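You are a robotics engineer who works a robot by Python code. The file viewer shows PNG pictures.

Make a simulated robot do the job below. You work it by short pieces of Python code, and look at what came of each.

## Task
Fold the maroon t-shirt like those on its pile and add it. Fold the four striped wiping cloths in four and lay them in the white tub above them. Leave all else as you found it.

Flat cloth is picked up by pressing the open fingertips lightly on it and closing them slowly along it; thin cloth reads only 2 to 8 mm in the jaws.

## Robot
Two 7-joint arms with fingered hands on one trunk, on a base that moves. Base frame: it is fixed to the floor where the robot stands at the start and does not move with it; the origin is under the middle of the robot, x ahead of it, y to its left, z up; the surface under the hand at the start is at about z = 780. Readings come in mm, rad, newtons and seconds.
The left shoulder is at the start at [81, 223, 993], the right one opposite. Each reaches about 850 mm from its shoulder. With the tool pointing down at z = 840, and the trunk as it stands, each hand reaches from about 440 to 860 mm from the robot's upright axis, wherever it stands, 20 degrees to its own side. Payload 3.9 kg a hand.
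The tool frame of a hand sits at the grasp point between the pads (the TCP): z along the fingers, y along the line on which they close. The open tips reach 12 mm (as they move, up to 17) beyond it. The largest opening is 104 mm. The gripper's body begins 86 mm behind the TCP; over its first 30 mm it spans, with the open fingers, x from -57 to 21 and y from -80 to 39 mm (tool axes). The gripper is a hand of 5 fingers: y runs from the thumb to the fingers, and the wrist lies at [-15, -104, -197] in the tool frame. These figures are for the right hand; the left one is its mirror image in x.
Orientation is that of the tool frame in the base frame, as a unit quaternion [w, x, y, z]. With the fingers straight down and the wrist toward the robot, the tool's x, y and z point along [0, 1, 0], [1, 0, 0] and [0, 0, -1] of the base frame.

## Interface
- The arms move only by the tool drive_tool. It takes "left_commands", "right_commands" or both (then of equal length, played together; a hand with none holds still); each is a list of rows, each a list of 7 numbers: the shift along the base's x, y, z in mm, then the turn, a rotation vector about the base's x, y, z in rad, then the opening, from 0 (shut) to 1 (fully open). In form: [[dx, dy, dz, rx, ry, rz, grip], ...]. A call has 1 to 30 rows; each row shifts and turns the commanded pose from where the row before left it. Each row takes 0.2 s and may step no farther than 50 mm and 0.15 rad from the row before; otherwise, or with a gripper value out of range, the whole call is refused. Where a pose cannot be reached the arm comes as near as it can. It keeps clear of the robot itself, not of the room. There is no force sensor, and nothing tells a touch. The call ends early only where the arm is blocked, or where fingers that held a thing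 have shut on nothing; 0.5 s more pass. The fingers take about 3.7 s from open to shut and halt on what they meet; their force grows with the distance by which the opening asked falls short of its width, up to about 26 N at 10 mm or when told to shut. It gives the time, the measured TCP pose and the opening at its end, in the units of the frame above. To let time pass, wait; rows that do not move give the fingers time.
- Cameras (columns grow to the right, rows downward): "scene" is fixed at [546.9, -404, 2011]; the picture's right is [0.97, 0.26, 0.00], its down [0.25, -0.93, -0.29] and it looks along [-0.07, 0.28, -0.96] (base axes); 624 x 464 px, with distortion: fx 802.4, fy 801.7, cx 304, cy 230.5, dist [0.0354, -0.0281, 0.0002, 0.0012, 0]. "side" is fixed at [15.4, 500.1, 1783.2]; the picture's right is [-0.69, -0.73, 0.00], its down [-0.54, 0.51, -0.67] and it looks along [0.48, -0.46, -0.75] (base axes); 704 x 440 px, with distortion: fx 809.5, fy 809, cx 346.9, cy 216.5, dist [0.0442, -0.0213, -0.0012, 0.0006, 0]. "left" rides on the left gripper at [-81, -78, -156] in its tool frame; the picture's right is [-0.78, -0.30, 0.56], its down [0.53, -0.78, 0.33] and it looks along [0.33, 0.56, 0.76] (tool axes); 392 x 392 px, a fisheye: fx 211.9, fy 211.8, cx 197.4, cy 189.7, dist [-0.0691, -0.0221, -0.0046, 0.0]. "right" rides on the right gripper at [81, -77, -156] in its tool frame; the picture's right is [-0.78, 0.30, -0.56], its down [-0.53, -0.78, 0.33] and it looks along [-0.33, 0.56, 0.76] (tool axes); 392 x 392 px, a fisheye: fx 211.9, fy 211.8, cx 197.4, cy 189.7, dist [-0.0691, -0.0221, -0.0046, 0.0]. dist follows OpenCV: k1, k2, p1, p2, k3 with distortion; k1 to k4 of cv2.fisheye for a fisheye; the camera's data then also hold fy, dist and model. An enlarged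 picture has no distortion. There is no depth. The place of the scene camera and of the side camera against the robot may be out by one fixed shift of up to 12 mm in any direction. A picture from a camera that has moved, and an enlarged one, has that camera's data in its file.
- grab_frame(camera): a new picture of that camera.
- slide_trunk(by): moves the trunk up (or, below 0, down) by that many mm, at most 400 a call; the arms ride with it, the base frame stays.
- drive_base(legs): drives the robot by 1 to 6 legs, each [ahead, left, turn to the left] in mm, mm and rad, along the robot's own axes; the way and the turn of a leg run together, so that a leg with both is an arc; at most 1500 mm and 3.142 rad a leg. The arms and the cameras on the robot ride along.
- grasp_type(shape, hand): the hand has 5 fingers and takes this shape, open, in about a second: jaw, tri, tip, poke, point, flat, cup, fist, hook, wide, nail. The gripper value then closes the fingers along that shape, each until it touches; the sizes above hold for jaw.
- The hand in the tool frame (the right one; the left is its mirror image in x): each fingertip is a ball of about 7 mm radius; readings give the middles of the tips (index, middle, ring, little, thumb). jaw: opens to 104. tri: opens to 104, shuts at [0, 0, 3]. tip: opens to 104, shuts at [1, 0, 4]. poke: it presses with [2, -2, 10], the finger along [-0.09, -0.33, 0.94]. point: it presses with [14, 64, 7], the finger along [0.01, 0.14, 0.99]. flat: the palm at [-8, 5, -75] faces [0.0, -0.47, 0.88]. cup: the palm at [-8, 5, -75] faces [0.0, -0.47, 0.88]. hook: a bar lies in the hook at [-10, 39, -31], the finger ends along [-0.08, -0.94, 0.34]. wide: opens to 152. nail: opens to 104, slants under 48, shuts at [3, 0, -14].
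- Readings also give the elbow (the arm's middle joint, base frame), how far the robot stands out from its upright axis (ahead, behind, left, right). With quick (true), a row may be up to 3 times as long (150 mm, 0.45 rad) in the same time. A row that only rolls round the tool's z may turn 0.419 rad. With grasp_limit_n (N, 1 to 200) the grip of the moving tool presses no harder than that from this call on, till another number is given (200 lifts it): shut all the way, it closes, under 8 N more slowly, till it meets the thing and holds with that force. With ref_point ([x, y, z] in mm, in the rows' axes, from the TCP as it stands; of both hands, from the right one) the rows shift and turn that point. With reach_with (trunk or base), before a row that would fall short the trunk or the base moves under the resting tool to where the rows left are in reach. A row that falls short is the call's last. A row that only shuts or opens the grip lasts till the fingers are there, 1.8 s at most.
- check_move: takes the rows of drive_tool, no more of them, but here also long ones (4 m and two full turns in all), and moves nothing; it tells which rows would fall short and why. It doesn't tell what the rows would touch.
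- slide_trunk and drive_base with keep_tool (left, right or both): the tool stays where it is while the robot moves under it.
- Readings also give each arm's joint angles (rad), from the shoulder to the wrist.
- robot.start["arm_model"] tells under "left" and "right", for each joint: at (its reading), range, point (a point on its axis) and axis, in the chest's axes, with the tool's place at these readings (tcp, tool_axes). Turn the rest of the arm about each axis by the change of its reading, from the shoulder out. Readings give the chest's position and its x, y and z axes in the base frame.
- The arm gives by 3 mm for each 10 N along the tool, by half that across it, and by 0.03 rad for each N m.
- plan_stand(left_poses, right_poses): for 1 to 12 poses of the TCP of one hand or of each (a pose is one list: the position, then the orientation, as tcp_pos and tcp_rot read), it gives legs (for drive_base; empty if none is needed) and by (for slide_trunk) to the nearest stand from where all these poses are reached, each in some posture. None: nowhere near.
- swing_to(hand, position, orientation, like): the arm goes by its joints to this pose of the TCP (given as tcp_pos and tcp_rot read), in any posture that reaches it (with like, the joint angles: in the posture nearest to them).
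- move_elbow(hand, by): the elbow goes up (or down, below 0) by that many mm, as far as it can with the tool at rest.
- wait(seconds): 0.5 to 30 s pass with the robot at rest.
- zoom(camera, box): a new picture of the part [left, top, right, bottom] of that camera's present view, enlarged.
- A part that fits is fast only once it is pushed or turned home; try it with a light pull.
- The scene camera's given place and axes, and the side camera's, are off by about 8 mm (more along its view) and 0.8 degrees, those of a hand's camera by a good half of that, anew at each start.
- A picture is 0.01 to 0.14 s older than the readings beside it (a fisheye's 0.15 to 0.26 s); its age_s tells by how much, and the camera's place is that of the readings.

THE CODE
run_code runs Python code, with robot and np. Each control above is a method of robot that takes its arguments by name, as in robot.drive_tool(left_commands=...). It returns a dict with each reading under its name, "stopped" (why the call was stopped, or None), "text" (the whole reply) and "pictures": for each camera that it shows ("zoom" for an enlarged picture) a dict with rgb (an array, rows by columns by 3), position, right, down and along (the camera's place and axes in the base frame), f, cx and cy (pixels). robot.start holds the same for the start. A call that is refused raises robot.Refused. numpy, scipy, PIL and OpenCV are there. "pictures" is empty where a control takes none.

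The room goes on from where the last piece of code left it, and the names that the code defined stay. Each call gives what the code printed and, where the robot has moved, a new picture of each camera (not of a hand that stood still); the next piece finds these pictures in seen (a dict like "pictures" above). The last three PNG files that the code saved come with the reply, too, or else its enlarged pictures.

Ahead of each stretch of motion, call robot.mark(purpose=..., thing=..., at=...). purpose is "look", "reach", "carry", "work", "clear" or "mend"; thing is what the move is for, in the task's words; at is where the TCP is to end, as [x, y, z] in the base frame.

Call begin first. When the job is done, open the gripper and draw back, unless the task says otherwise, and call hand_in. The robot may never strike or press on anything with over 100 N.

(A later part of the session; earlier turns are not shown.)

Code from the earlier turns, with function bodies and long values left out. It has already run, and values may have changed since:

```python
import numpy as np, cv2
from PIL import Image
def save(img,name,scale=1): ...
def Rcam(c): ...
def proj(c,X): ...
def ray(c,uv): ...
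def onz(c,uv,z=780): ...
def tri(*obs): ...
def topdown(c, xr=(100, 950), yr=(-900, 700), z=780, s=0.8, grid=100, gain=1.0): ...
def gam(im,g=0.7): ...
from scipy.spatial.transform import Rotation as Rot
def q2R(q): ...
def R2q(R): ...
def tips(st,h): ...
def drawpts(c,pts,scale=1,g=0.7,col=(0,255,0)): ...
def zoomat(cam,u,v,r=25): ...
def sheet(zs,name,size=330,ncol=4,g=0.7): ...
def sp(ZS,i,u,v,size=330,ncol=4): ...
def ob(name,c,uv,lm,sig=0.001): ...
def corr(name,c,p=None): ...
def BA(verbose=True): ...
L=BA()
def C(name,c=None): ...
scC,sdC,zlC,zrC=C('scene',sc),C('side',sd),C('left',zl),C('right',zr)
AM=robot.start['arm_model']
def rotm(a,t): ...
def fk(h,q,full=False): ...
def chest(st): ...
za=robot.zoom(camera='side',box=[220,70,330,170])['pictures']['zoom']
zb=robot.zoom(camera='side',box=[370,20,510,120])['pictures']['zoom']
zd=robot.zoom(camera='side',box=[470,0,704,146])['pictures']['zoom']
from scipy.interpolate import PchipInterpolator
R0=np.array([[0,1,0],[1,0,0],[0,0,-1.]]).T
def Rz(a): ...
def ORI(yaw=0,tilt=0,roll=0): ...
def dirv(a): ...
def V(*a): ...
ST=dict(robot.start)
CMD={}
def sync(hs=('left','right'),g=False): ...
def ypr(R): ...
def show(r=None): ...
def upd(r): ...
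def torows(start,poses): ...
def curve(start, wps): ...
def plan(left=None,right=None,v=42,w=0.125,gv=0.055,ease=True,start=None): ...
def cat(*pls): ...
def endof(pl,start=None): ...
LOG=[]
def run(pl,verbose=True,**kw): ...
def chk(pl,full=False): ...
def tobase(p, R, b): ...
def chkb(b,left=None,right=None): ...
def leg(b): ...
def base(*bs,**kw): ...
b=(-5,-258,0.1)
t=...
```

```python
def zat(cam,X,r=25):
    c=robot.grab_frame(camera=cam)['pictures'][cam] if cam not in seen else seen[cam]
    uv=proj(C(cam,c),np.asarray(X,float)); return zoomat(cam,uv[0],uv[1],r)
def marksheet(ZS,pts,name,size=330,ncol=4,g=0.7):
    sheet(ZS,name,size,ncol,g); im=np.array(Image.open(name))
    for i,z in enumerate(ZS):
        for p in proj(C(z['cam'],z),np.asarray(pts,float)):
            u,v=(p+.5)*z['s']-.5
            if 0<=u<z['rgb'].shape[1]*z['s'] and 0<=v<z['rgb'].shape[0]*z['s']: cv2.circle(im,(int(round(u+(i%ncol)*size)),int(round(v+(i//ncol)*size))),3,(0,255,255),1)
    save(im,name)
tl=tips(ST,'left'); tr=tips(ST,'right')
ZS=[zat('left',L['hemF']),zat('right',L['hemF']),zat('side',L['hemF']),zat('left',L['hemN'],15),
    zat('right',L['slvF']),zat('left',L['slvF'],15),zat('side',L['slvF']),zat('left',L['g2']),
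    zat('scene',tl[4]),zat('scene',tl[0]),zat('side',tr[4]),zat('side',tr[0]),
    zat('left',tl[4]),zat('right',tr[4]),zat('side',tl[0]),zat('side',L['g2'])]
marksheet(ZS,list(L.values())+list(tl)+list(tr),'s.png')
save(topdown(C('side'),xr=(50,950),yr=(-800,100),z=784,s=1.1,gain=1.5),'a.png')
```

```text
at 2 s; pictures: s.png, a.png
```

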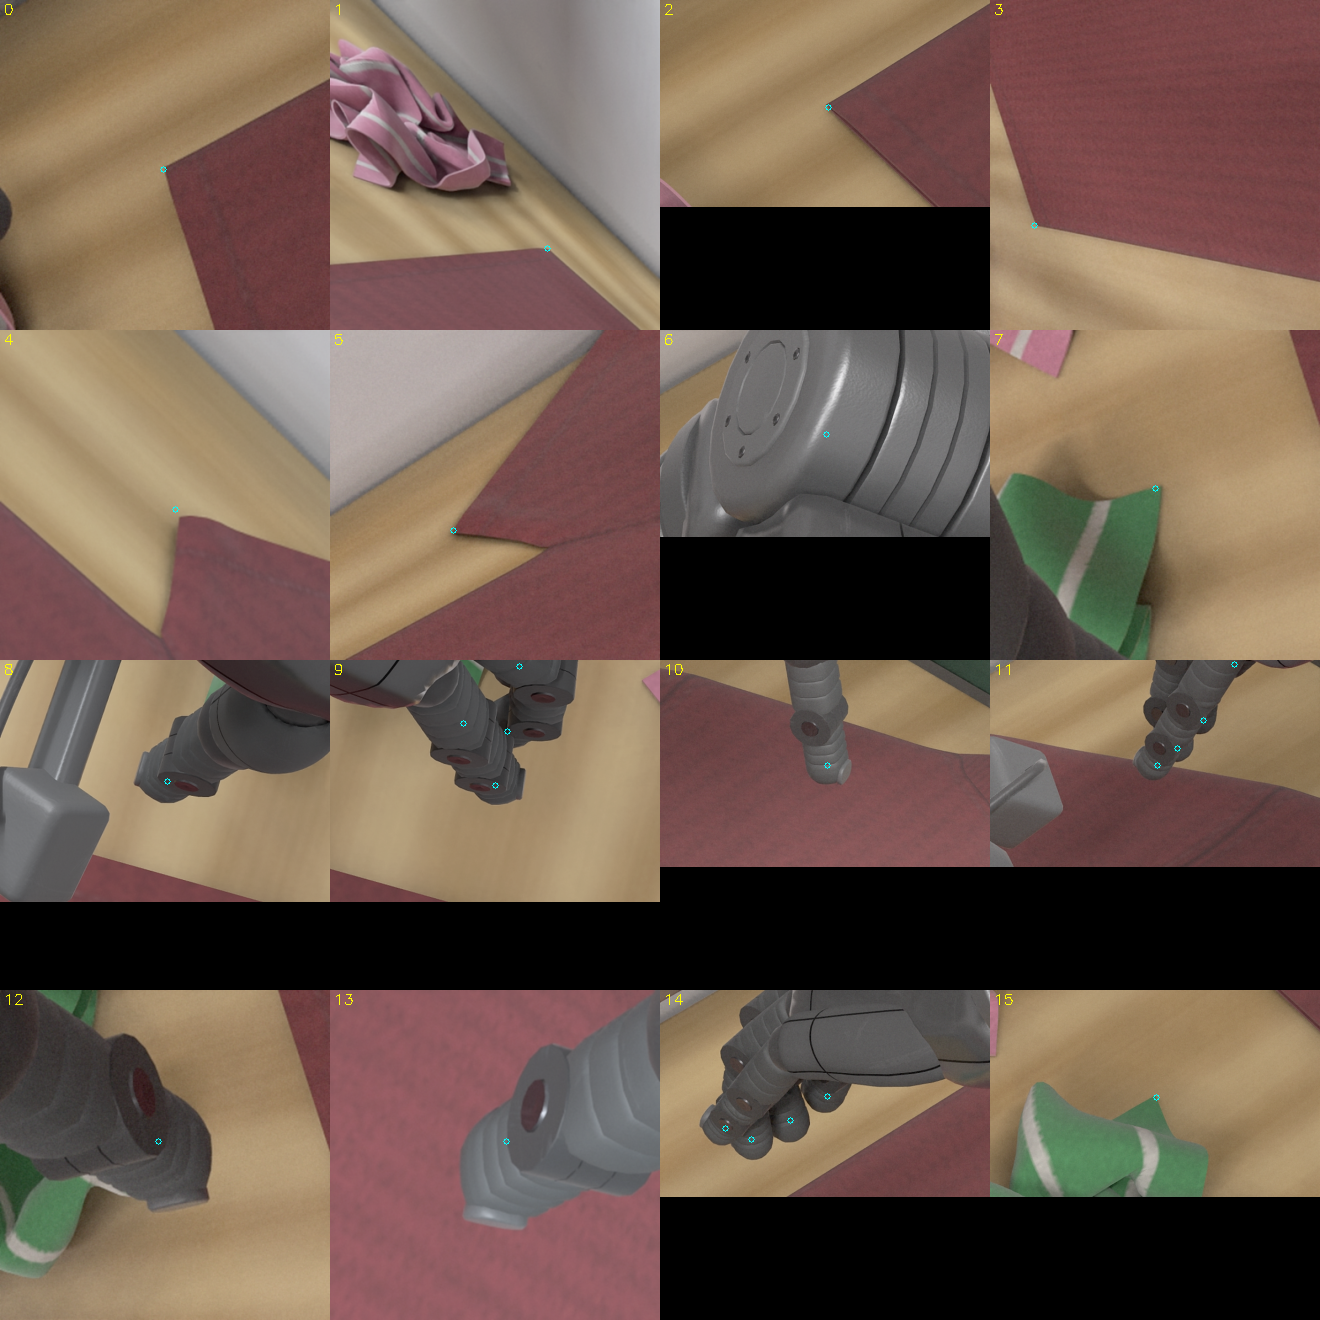

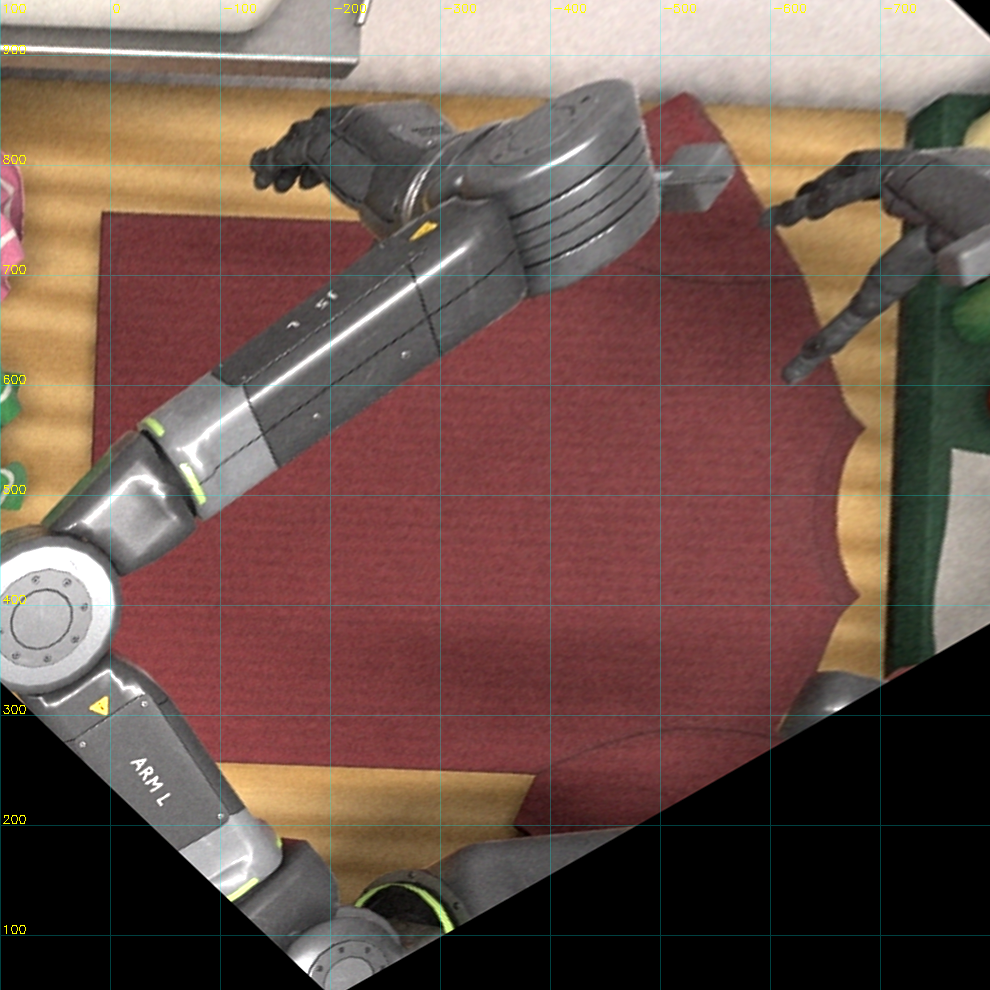

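```python
TZ=781.0
SA=-2.1
def S(u,v,z=0): return V(508.3,18.3,0)+u*dirv(SA)+v*dirv(SA-90)+V(0,0,z)
def ik(h,p,R,q0,ch=None,iters=40):
    cp,cR=chest(ST) if ch is None else ch
    pt=cR.T@(p-cp); Rt=cR.T@R; q=np.array(q0,float); rg=np.array(AM[h]['range'])
    for it in range(iters):
        pp,RR,pts,axs=fk(h,q,True)
        e=np.r_[(pt-pp)/300,Rot.from_matrix(Rt@RR.T).as_rotvec()]
        if np.linalg.norm(e)<1e-3: break
        J=np.vstack([np.cross(axs,pp-pts).T/300,axs.T])
        W=np.minimum(1,np.maximum(0.02,np.minimum(q-rg[:,0],rg[:,1]-q)/0.3)); JW=J*W
        dq=JW.T@np.linalg.solve(JW@J.T+1e-3*np.eye(6),e); dq*=min(1,0.3/np.abs(dq).max())
        q=np.clip(q+dq,rg[:,0],rg[:,1])
    return q,np.linalg.norm(e[:3])*300,np.linalg.norm(e[3:]),cp+pts@cR.T
def boxd(P_,o,ang,lo,hi):
    Q=(np.atleast_2d(P_)-o)@Rz(ang); d=np.maximum(lo-Q,Q-hi); return np.linalg.norm(np.maximum(d,0),axis=1)+np.minimum(d.max(1),0)
def bodypts(h,p,R,pts,g):
    m=1 if h=='right' else -1; o=7+52*g
    T=np.array([[6,o,4,8],[-28,o,0,8],[-43,o,-16,8],[0,-o,3,8],[6,31+28*g,-40,11],[-28,31+28*g,-40,11],[-44,28+26*g,-48,11],[8,25,-85,15],[-15,25,-85,15],[-42,20,-88,15],
      [0,-25,-108,24],[-32,-25,-112,24],[0,-45-12*g,-55,17],[-5,-58,-100,24],[-15,-68,-150,40],[81,-80,-163,24],[45,-80,-160,12]],float)
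    T[:,0]*=m; X=p+T[:,:3]@R.T; r=list(T[:,3])
    X=np.vstack([X,pts[5]]+[pts[3]+(pts[5]-pts[3])*s for s in(.2,.4,.6,.8)]+[pts[3]]+[pts[1]+(pts[3]-pts[1])*s for s in(.33,.66)]); r+=[66,50,50,50,50,65,55,55]
    return X,np.array(r)
def clear(pl,ch=None,q0=None,prn=True):
    out={}
    for h in pl:
        q=ST[h+'_joint angles'] if q0 is None else q0[h]; res=[]
        for p,R,g in pl[h]:
            q,ep,er,pts=ik(h,p,R,q,ch); X,r=bodypts(h,p,R,pts,g)
            ds=(boxd(X,V(580,29,0),-2.2,V(0,0,1121),V(320,700,1140))-r); dt=(boxd(X,V(580,29,0),-2.2,V(8,45,1139),V(300,600,1203))-r)
            dw=((V(879,181,0)-X)@dirv(-2.0)-r); dz=X[13:,2]-r[13:]-TZ
            res.append([ds.min(),dt.min(),dw.min(),dz.min(),-ep,-er])
        res=np.array(res); out[h]=q
        if prn: print(h,'shelf,tub,wall,table,-ep,-er min',res.min(0).round(2),'at',res.argmin(0),'of',len(res),'q',q.round(2))
    return out
gL=S(240,36)-27*dirv(6); gR=V(834,-503,0)-27*dirv(-5)
pl=plan(left=[(V(600,-30,868),ORI(6),0.62),(gL+V(0,0,815),ORI(6),0.385)],right=[(V(700,-475,880),ORI(0),0.62),(gR+V(0,0,815),ORI(-5),0.385)])
clear(pl); print(chk(pl)[:100],len(pl['left']),gL,gR)
```

```text
left shelf,tub,wall,table,-ep,-er min [ 1.991e+01  6.297e+01  9.839e+01  1.100e+02 -2.000e-02 -0.000e+00] at [ 0  0 12 12 11 11] of 13 q [ 1.75  0.42 -1.35  1.07  1.02 -1.19  0.7 ]
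right shelf,tub,wall,table,-ep,-er min [ 3.7507e+02  4.2145e+02 -4.9700e+00  1.1000e+02 -8.0000e-02 -0.0000e+00] at [ 0  0 12 12 11 11] of 13 q [ 1.72  0.45 -1.14  0.68 -2.17  1.13 -2.74]
every row is in reach
left fingertips at the last pose, as now bent (base frame): [[777.0, -29.0, 81 13 [719.96754982 -29.29258077   0.        ] [ 807.10274315 -500.64679495    0.        ]
at 2 s; pictures: scene, side
```

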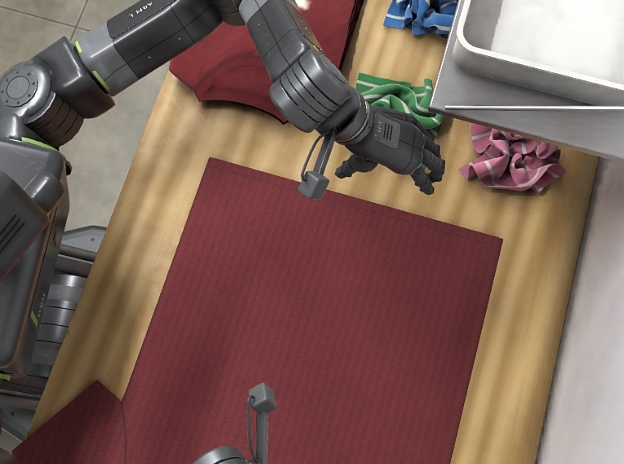

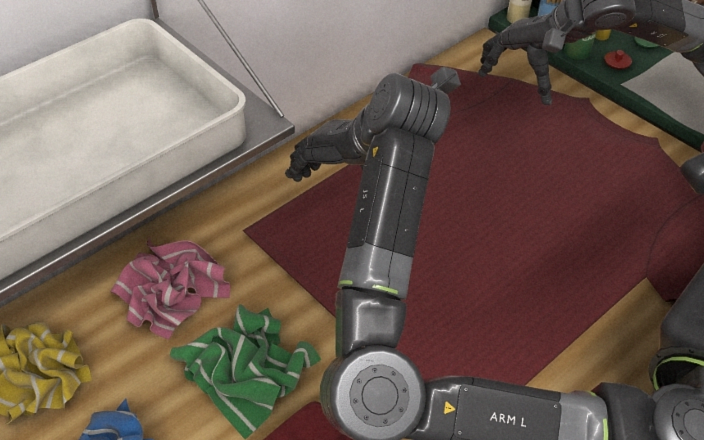

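```python
np.set_printoptions(suppress=True,linewidth=160)
wc=onz(sdC,(158,18.5),1139); print('shelf back corner',wc, 'table far edge there',879-(181-wc[1])*0.035)
if wc[0]>884:
    robot.mark(purpose='reach',thing='far hem corner and far sleeve of the maroon t-shirt',at=[807,-501,795])
    r=run(pl); print(ST['left_fingertips'],ST['right_fingertips'])
```

```text
shelf back corner [ 875.38952906   19.03931183 1139.        ] table far edge there 873.3313759140182
at 2 s; pictures: none, as the robot has not moved
```

```python
gR=V(826,-500,0)-27*dirv(-5)
pl=plan(left=[(V(600,-30,868),ORI(6),0.62),(gL+V(0,0,812),ORI(6),0.385)],right=[(V(700,-475,880),ORI(0),0.62),(gR+V(0,0,812),ORI(-5),0.385)])
robot.mark(purpose='reach',thing='far hem corner and far sleeve of the maroon t-shirt',at=[799,-498,795])
r=run(pl); print(ST['left_fingertips'],ST['right_fingertips']); print(r['text'])
```

```text
t 6.2 stopped None base [-5.2, -258.8, 0.097] chest [40.4, -257.0, 1000.9]
  left [719.5, -28.6, 813.4] [ 6.2 -0.2  0.1] w 40.3 cmd [720.  -29.3 812. ] elb [346.0, 117.0, 976.0] q [1.758, 0.431, -1.358, 1.103, 1.023, -1.203, 0.712]
  right [798.4, -497.1, 813.0] [-4.9  0.2 -0.2] w 39.7 cmd [ 799.1 -497.6  812. ] elb [402.0, -590.0, 964.0] q [1.703, 0.511, -1.157, 0.829, -2.183, 1.168, -2.662]
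[[-5.8, 27.4, 4.2], [10.6, 26.7, 4.1], [27.0, 27.9, 0.1], [42.7, 29.9, -11.9], [-0.4, -28.8, 3.5]] [[6.2, 27.0, 4.7], [-10.4, 26.7, 4.0], [-27.2, 27.6, -0.5], [-43.7, 30.2, -12.2], [0.0, -28.1, 3.6]]
t: 6.2
left_tcp_pos: [719.5, -28.6, 813.4]
left_tcp_rot: [-0.002, 0.668, 0.744, -0.001]
left_gripper_width: 40.3
left_shape: jaw
left_fingertips: [[-5.8, 27.4, 4.2], [10.6, 26.7, 4.1], [27.0, 27.9, 0.1], [42.7, 29.9, -11.9], [-0.4, -28.8, 3.5]]
left_joint angles: [1.758, 0.431, -1.358, 1.103, 1.023, -1.203, 0.712]
left_elbow: [346.0, 117.0, 976.0]
right_tcp_pos: [798.4, -497.1, 813.0]
right_tcp_rot: [0.002, 0.737, 0.676, 0.0]
right_gripper_width: 39.7
right_shape: jaw
right_fingertips: [[6.2, 27.0, 4.7], [-10.4, 26.7, 4.0], [-27.2, 27.6, -0.5], [-43.7, 30.2, -12.2], [0.0, -28.1, 3.6]]
right_joint angles: [1.703, 0.511, -1.157, 0.829, -2.183, 1.168, -2.662]
right_elbow: [402.0, -590.0, 964.0]
left joints allow a turn about the tool's z of: [1.047, -1.047]
right joints allow a turn about the tool's z of: [0.873, -0.175]
trunk travel left (down, up): [-125.0, 266.0]
robot x, y, heading: [-5.2, -258.8, 0.097]
stands out: [840.0, 440.0, 420.0, 440.0]
chest position: [40.4, -257.0, 1000.9]
chest axes: [[0.9627, 0.0935, -0.2538], [-0.0965, 0.9953, 0.0005], [0.2527, 0.0241, 0.9673]]
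at 6 s; pictures: scene, right, left, side
```

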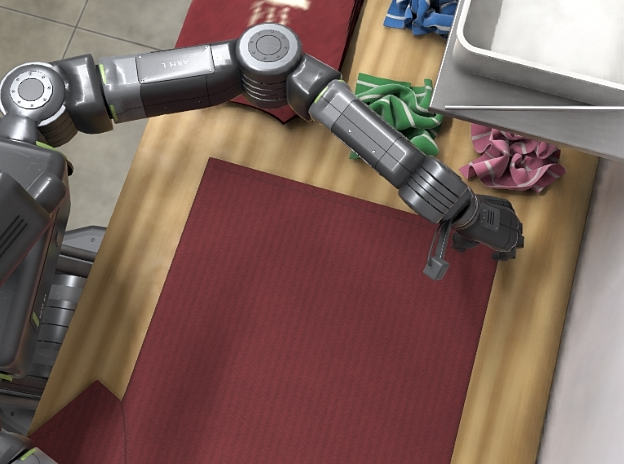

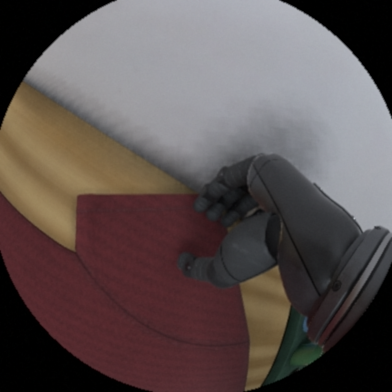

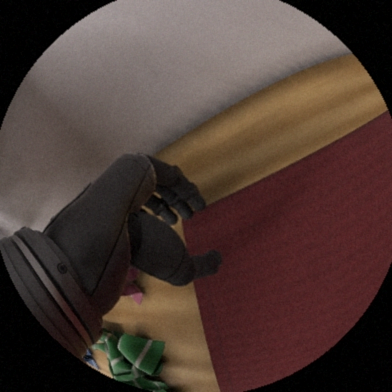

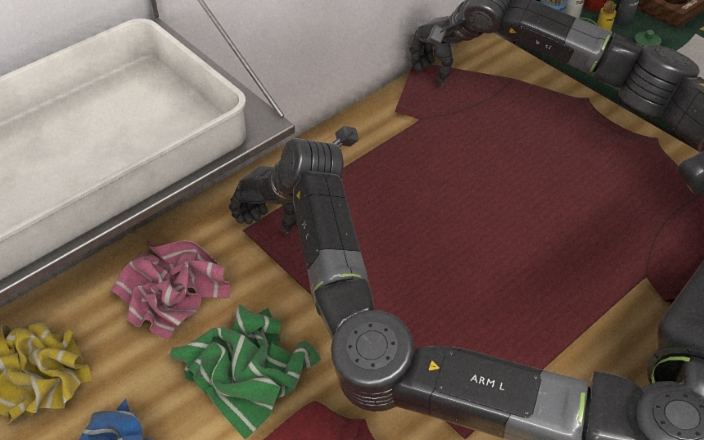

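```python
tl=tips(ST,'left'); tr=tips(ST,'right')
def flat(t,z=784): t=np.array(t); t[...,2]=z; return t
ZS=[zat('left',tl[0],50),zat('right',tr[0],50),zat('right',L['slvF']),zat('side',tl[4],30),zat('side',tr[4],30),zat('left',L['g1'],20)]
marksheet(ZS,list(L.values())+list(flat(tl))+list(flat(tr)),'s.png',size=440,ncol=3)
```

```text
at 6 s; pictures: s.png
```

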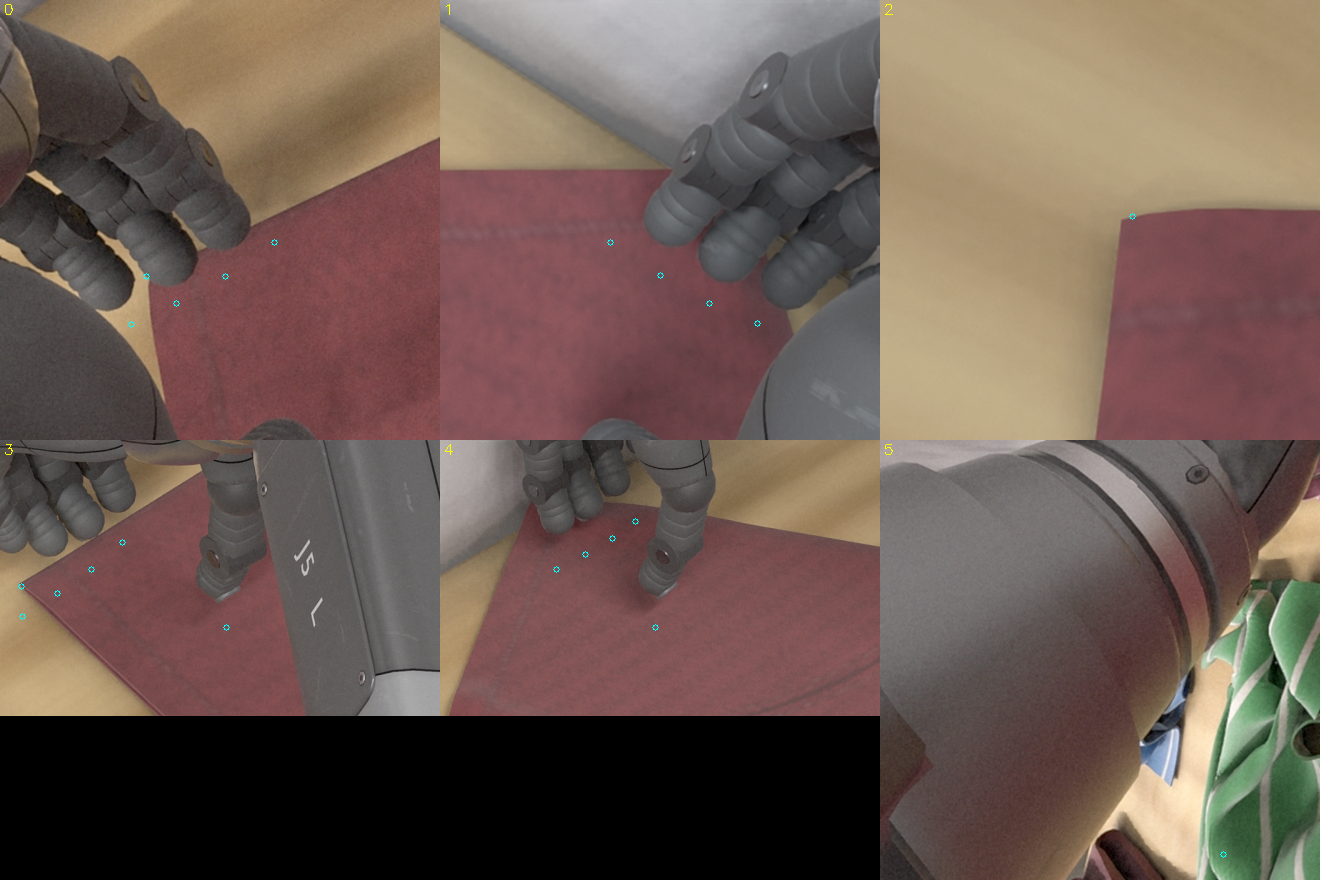

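```python
def showtips():
    for h in('left','right'): print(' ',h,ST[h+'_fingertips'],'z',tips(ST,h)[:,2].round(1))
pl=plan(left=[(gL+V(0,0,797),),(gL+V(0,0,791.5),)],right=[(gR+V(0,0,797),),(gR+V(0,0,791.5),)],v=[9,3],ease=False)
r=run(pl); showtips()
```

```text
t 7.5 stopped None base [-5.2, -258.8, 0.097] chest [39.9, -257.0, 1001.0]
  left [719.3, -28.6, 793.4] [ 6.2 -0.2  0.1] w 40.6 cmd [720.  -29.3 791.5] elb [345.0, 117.0, 965.0] q [1.723, 0.433, -1.363, 1.103, 1.0, -1.173, 0.724]
  right [798.2, -497.1, 793.5] [-4.9  0.2 -0.2] w 40.0 cmd [ 799.1 -497.6  791.5] elb [401.0, -591.0, 955.0] q [1.672, 0.513, -1.166, 0.829, -2.192, 1.133, -2.649]
  left [[-5.8, 27.4, 4.2], [10.6, 26.7, 4.1], [27.0, 27.9, 0.1], [42.7, 29.9, -11.9], [-0.4, -28.8, 3.5]] z [789.1 789.2 793.2 805.2 790. ]
  right [[6.2, 27.0, 4.7], [-10.4, 26.7, 4.0], [-27.2, 27.6, -0.5], [-43.7, 30.2, -12.2], [0.0, -28.1, 3.6]] z [788.9 789.6 794.2 805.9 789.8]
at 8 s; pictures: scene, right, left, side
```

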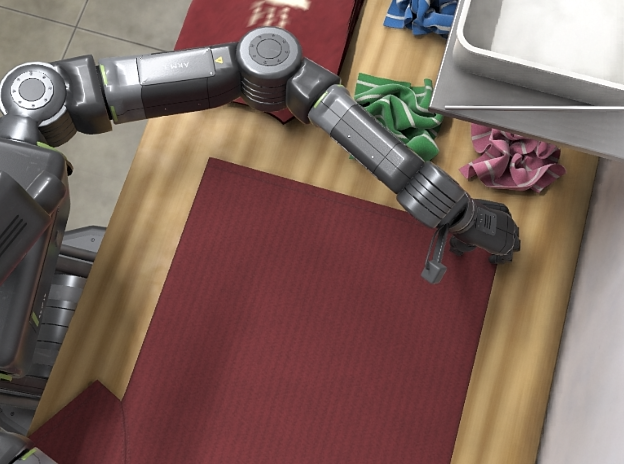

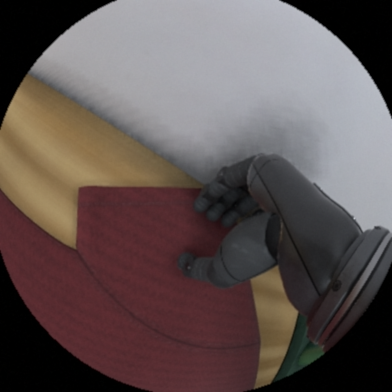

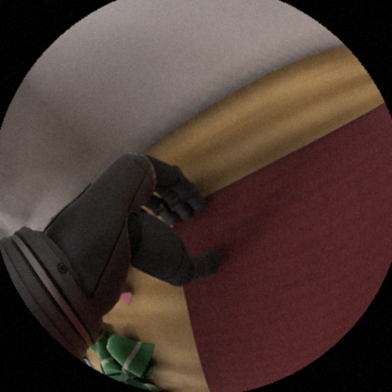

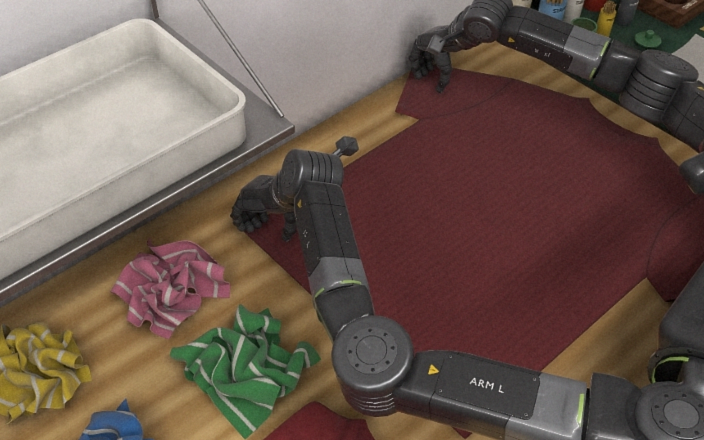

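```python
pl=plan(left=[(gL+V(0,0,789),)],right=[(gR+V(0,0,789),)],v=[3],ease=False)
r=run(pl); showtips()
seen=r['pictures']
tl=tips(ST,'left'); tr=tips(ST,'right')
ZS=[zat('left',(tl[0]+tl[4])/2,50),zat('right',(tr[0]+tr[4])/2,50),zat('side',(tl[0]+tl[4])/2,25),zat('side',(tr[0]+tr[4])/2,25)]
marksheet(ZS,list(flat(tl,782))+list(flat(tr,782)),'s.png',size=600,ncol=2)
```

```text
t 8.6 stopped None base [-5.2, -258.8, 0.097] chest [38.8, -257.0, 1001.1]
  left [719.2, -28.3, 793.7] [ 6.2 -0.1  0.1] w 36.9 cmd [720.  -29.3 789. ] elb [345.0, 117.0, 965.0] q [1.721, 0.431, -1.361, 1.1, 0.998, -1.169, 0.723]
  right [798.2, -496.4, 793.2] [-4.9  0.3 -0.1] w 39.1 cmd [ 799.1 -497.6  789. ] elb [402.0, -590.0, 955.0] q [1.67, 0.51, -1.166, 0.822, -2.19, 1.129, -2.651]
  left [[-6.4, 27.4, 4.9], [10.6, 26.7, 4.1], [27.0, 27.9, 0.1], [42.7, 29.9, -11.9], [-0.4, -28.8, 3.5]] z [788.8 789.6 793.6 805.6 790.2]
  right [[6.2, 27.0, 4.7], [-10.4, 26.7, 4.0], [-27.2, 27.6, -0.5], [-43.7, 30.2, -12.2], [-1.5, -28.5, 2.8]] z [788.6 789.4 793.9 805.7 790.2]
at 9 s; pictures: scene, left, side, s.png
```

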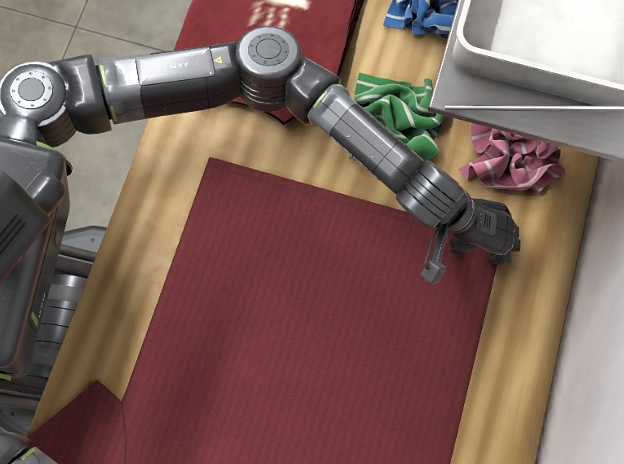

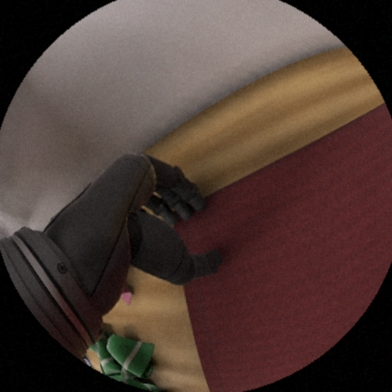

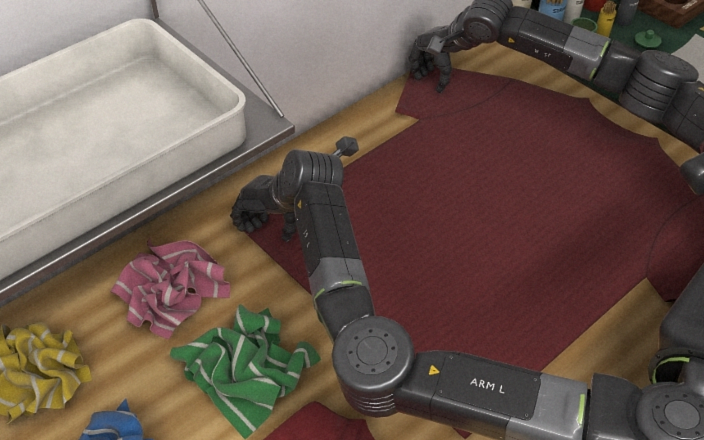

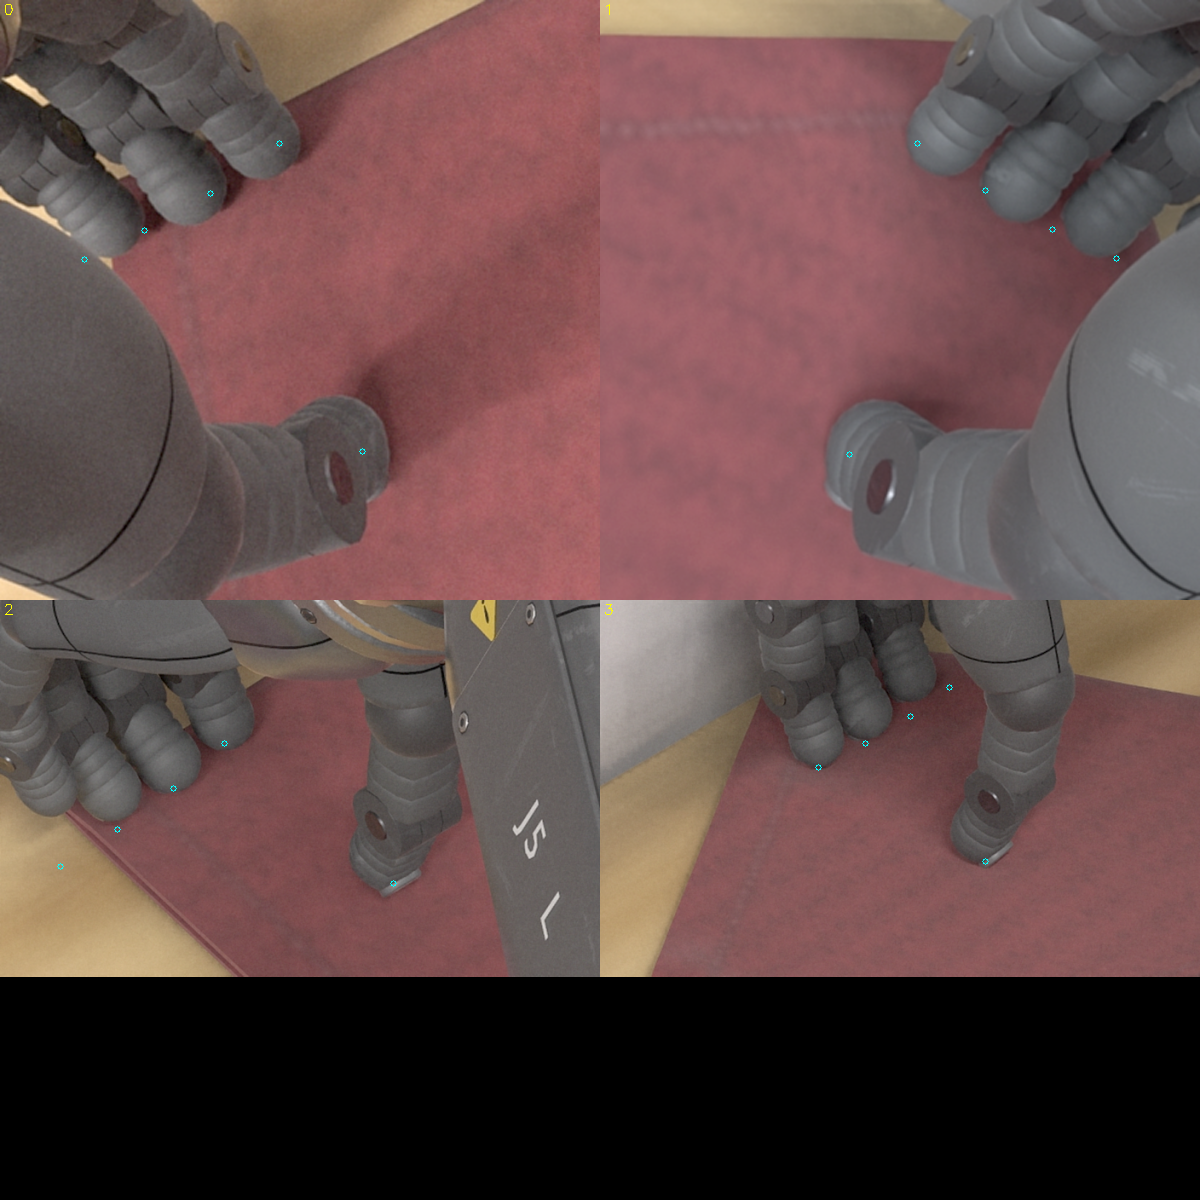

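```python
def pinchplan(hs,anchor=1.0,dz=0,start=None,step=5.0,hold=3):
    # anchor +1: thumb stays; -1: fingers stay; 0: both move
    start=CMD if start is None else start
    n=int(np.ceil(max(start[h][2] for h in hs)*104/step)); out={}
    for h in hs:
        p,R,g=start[h]; a=anchor[h] if isinstance(anchor,dict) else anchor; y=R[:,1].copy(); y[2]=0
        out[h]=[(p-a*y*(g*104-4)/2*(i/n)+V(0,0,dz*min(1,i)),R,g*(1-i/n)) for i in range(1,n+1)]
        out[h]+=[out[h][-1]]*hold
    return out
robot.mark(purpose='work',thing='fold the far side of the maroon t-shirt',at=[470,-485,805])
r=run(pinchplan(['left','right'],1.0,dz=1.2)); showtips(); seen=r['pictures']
def lookgrip(r1=55,r2=30,hs=('left','right'),cams=('side',)):
    global ZS
    ZS=[zat(h,ST[h+'_tcp_pos'],r1) for h in hs]+[zat(c,ST[h+'_tcp_pos'],r2) for c in cams for h in hs]
    sheet(ZS,'s.png',size=560,ncol=2)
lookgrip()
```

```text
t 11.5 stopped None base [-5.2, -258.8, 0.097] chest [39.7, -257.3, 1000.9]
  left [701.3, -30.6, 793.6] [ 6.   0.2 -0. ] w 5.3 cmd [702.  -31.2 790.2] elb [336.0, 133.0, 962.0] q [1.71, 0.487, -1.36, 1.225, 0.974, -1.203, 0.787]
  right [779.3, -495.7, 791.3] [-4.9  0.2 -0.2] w 2.5 cmd [ 781.2 -496.1  790.2] elb [391.0, -612.0, 949.0] q [1.644, 0.583, -1.173, 0.984, -2.206, 1.173, -2.569]
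  left [[-5.5, 12.3, 5.3], [12.0, 9.1, 3.5], [27.2, 4.8, 0.2], [43.4, 6.4, -11.9], [-1.4, -1.8, -0.6]] z [788.3 790.1 793.4 805.5 794.2]
  right [[9.3, -3.6, -0.7], [-10.9, 3.1, 0.9], [-27.5, 3.3, 0.3], [-41.7, 5.4, -12.3], [0.8, 13.9, -7.6]] z [792.  790.4 791.1 803.7 798.9]
at 14 s; pictures: scene, right, left, side, s.png
```

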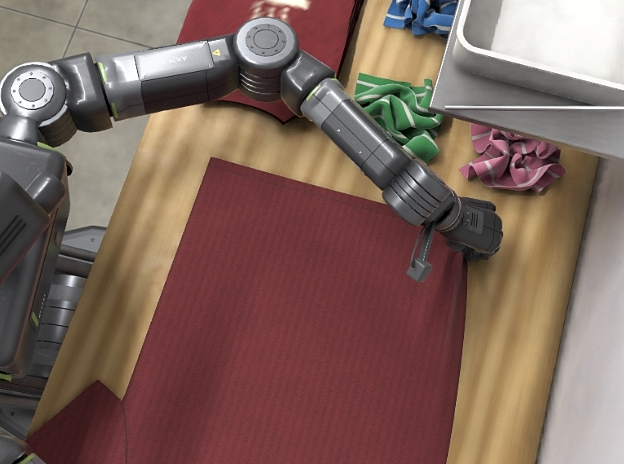

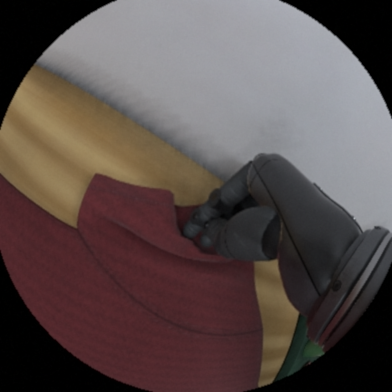

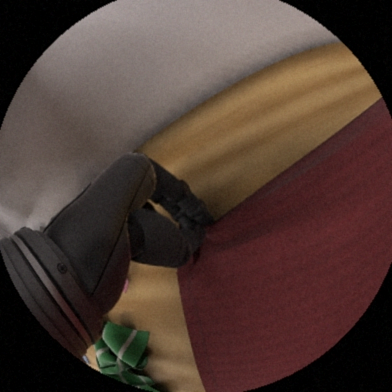

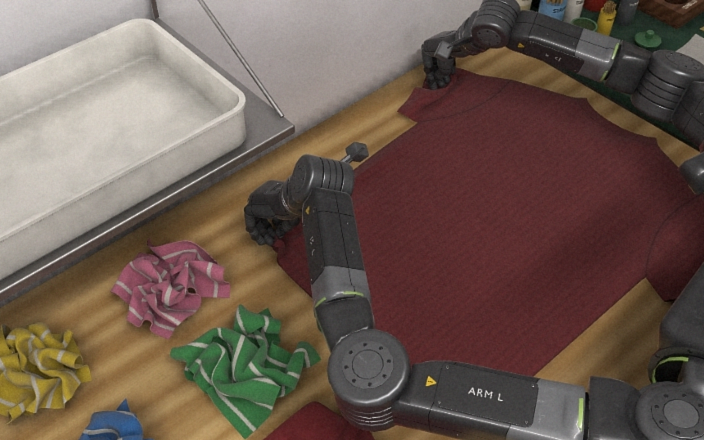

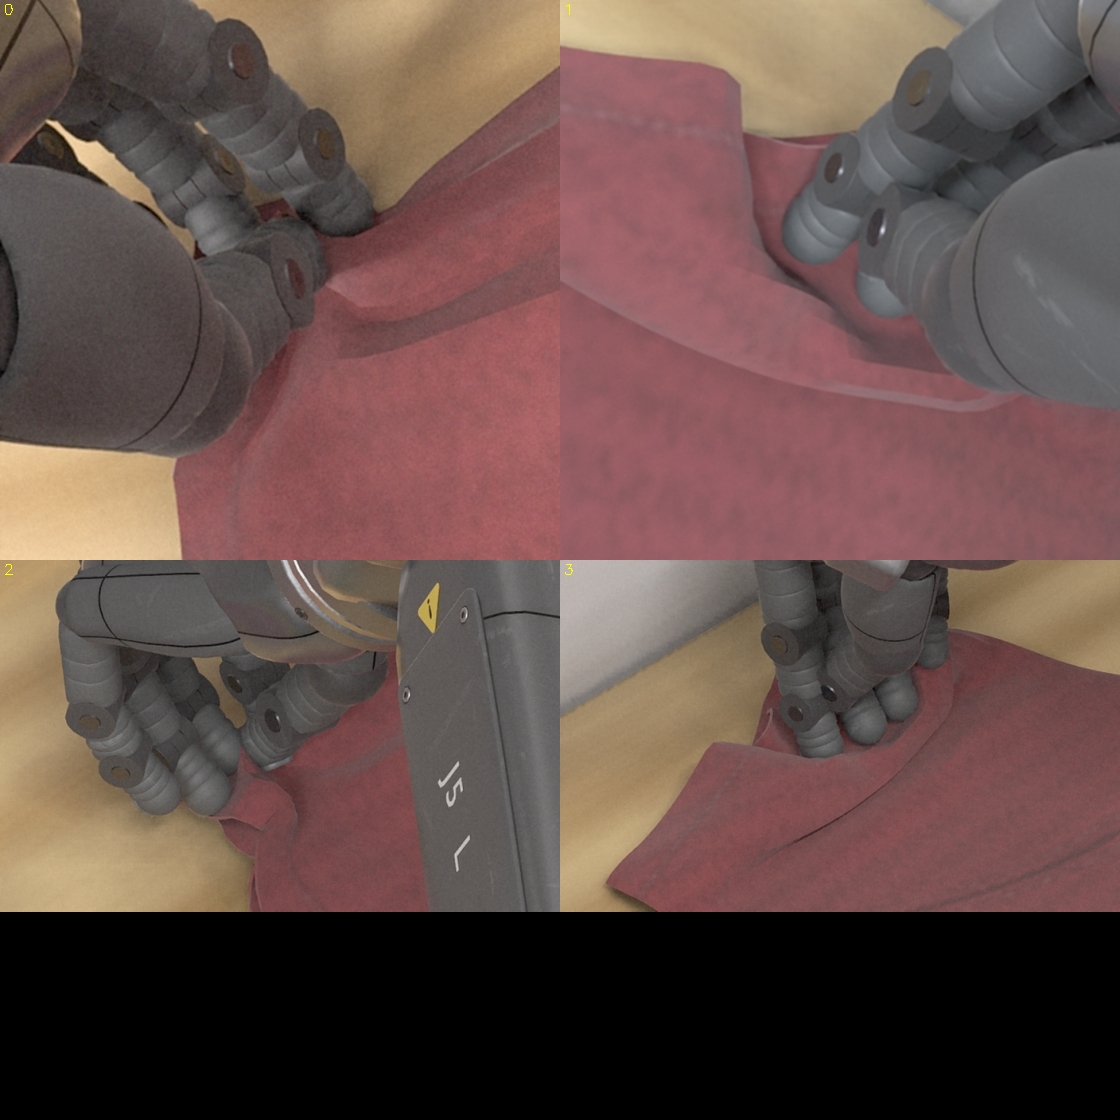

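```python
ZS=[zat('left',ST['left_tcp_pos'],25),zat('right',ST['right_tcp_pos'],90),zat('side',ST['left_tcp_pos'],14),zat('scene',ST['left_tcp_pos'],30)]
sheet(ZS,'s.png',size=600,ncol=2,g=0.6)
zz=zat('side',V(760,-480,785),60)
save(topdown(C('side',zz),xr=(600,900),yr=(-680,-330),z=785,s=2.5,grid=50,gain=1.6),'a.png')
```

```text
at 18 s; pictures: s.png, a.png
```

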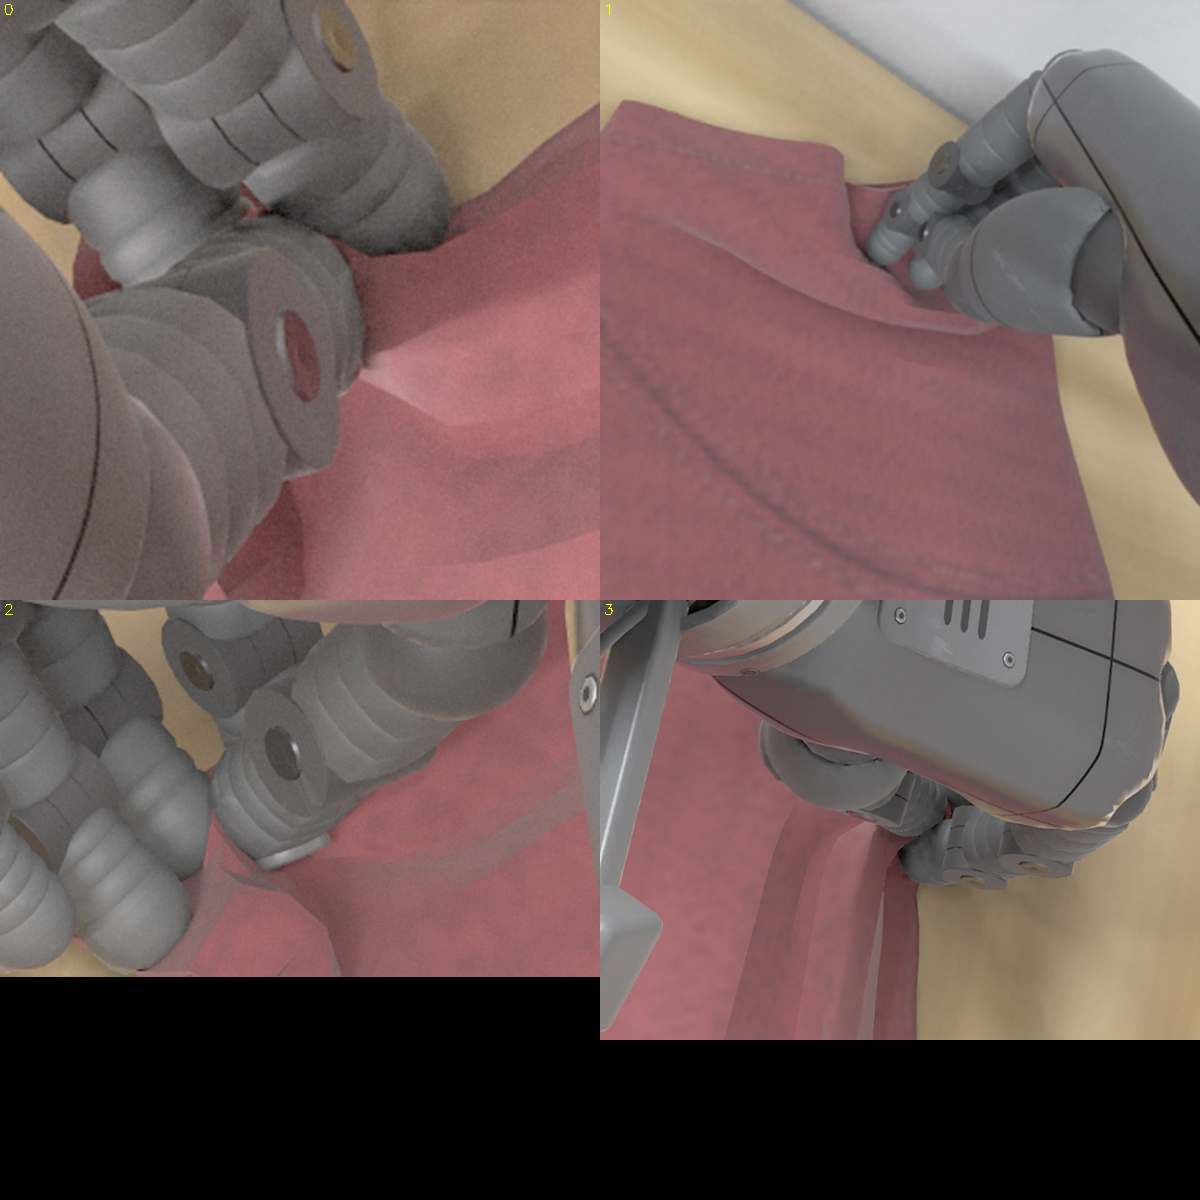

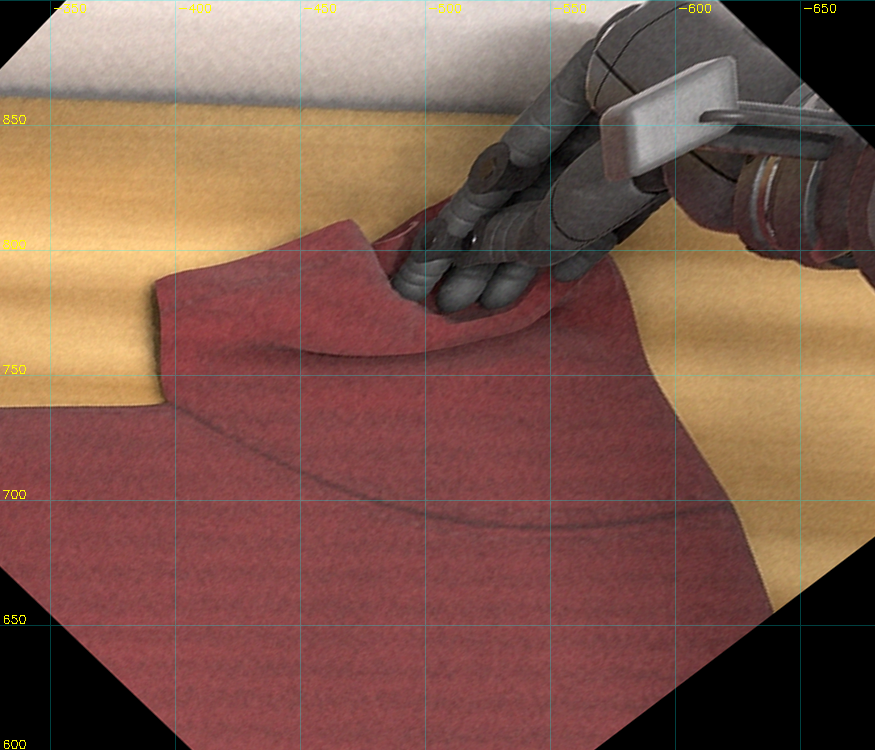

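```python
robot.mark(purpose='mend',thing='grip on the far sleeve of the maroon t-shirt',at=[768,-505,791])
pl=plan(right=[(V(781,-497,812),ORI(-5,0),0.08),(V(772,-503,826),ORI(-8,2),0.62)],v=[12,12],ease=False)
r=run(pl); seen.update(r['pictures']); showtips()
zz=zat('side',V(760,-480,785),60)
save(topdown(C('side',zz),xr=(600,900),yr=(-680,-330),z=785,s=2.5,grid=50,gain=1.6),'a.png')
tr=tips(ST,'right')
ZS=[zat('right',ST['right_tcp_pos'],90),zat('side',V(780,-500,790),30)]
marksheet(ZS,list(flat(tr,784)),'s.png',size=600,ncol=2,g=0.6)
```

```text
t 21.6 stopped None base [-5.2, -258.8, 0.097] chest [39.5, -257.3, 1000.9]
  left [701.2, -30.7, 793.6] [6.  0.1 0.1] w 1.2 cmd [702.  -31.2 790.2] elb [336.0, 133.0, 962.0] q [1.71, 0.485, -1.36, 1.223, 0.974, -1.203, 0.787]
  right [770.5, -502.6, 827.7] [-7.9  2.4 -0.1] w 61.4 cmd [ 772. -503.  826.] elb [386.0, -627.0, 961.0] q [1.684, 0.635, -1.175, 1.093, -2.234, 1.241, -2.477]
  left [[-5.8, 9.0, 3.6], [11.3, 11.0, 4.3], [26.9, 2.5, 0.0], [43.2, 4.5, -12.3], [2.8, 0.7, -1.2]] z [790.  789.3 793.6 806.  794.8]
  right [[6.1, 39.0, 4.5], [-10.9, 38.9, 4.2], [-27.4, 38.8, -0.2], [-42.0, 39.6, -12.4], [0.6, -38.9, 3.1]] z [824.8 825.1 829.5 841.8 823. ]
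at 22 s; pictures: scene, right, side, a.png, s.png
```

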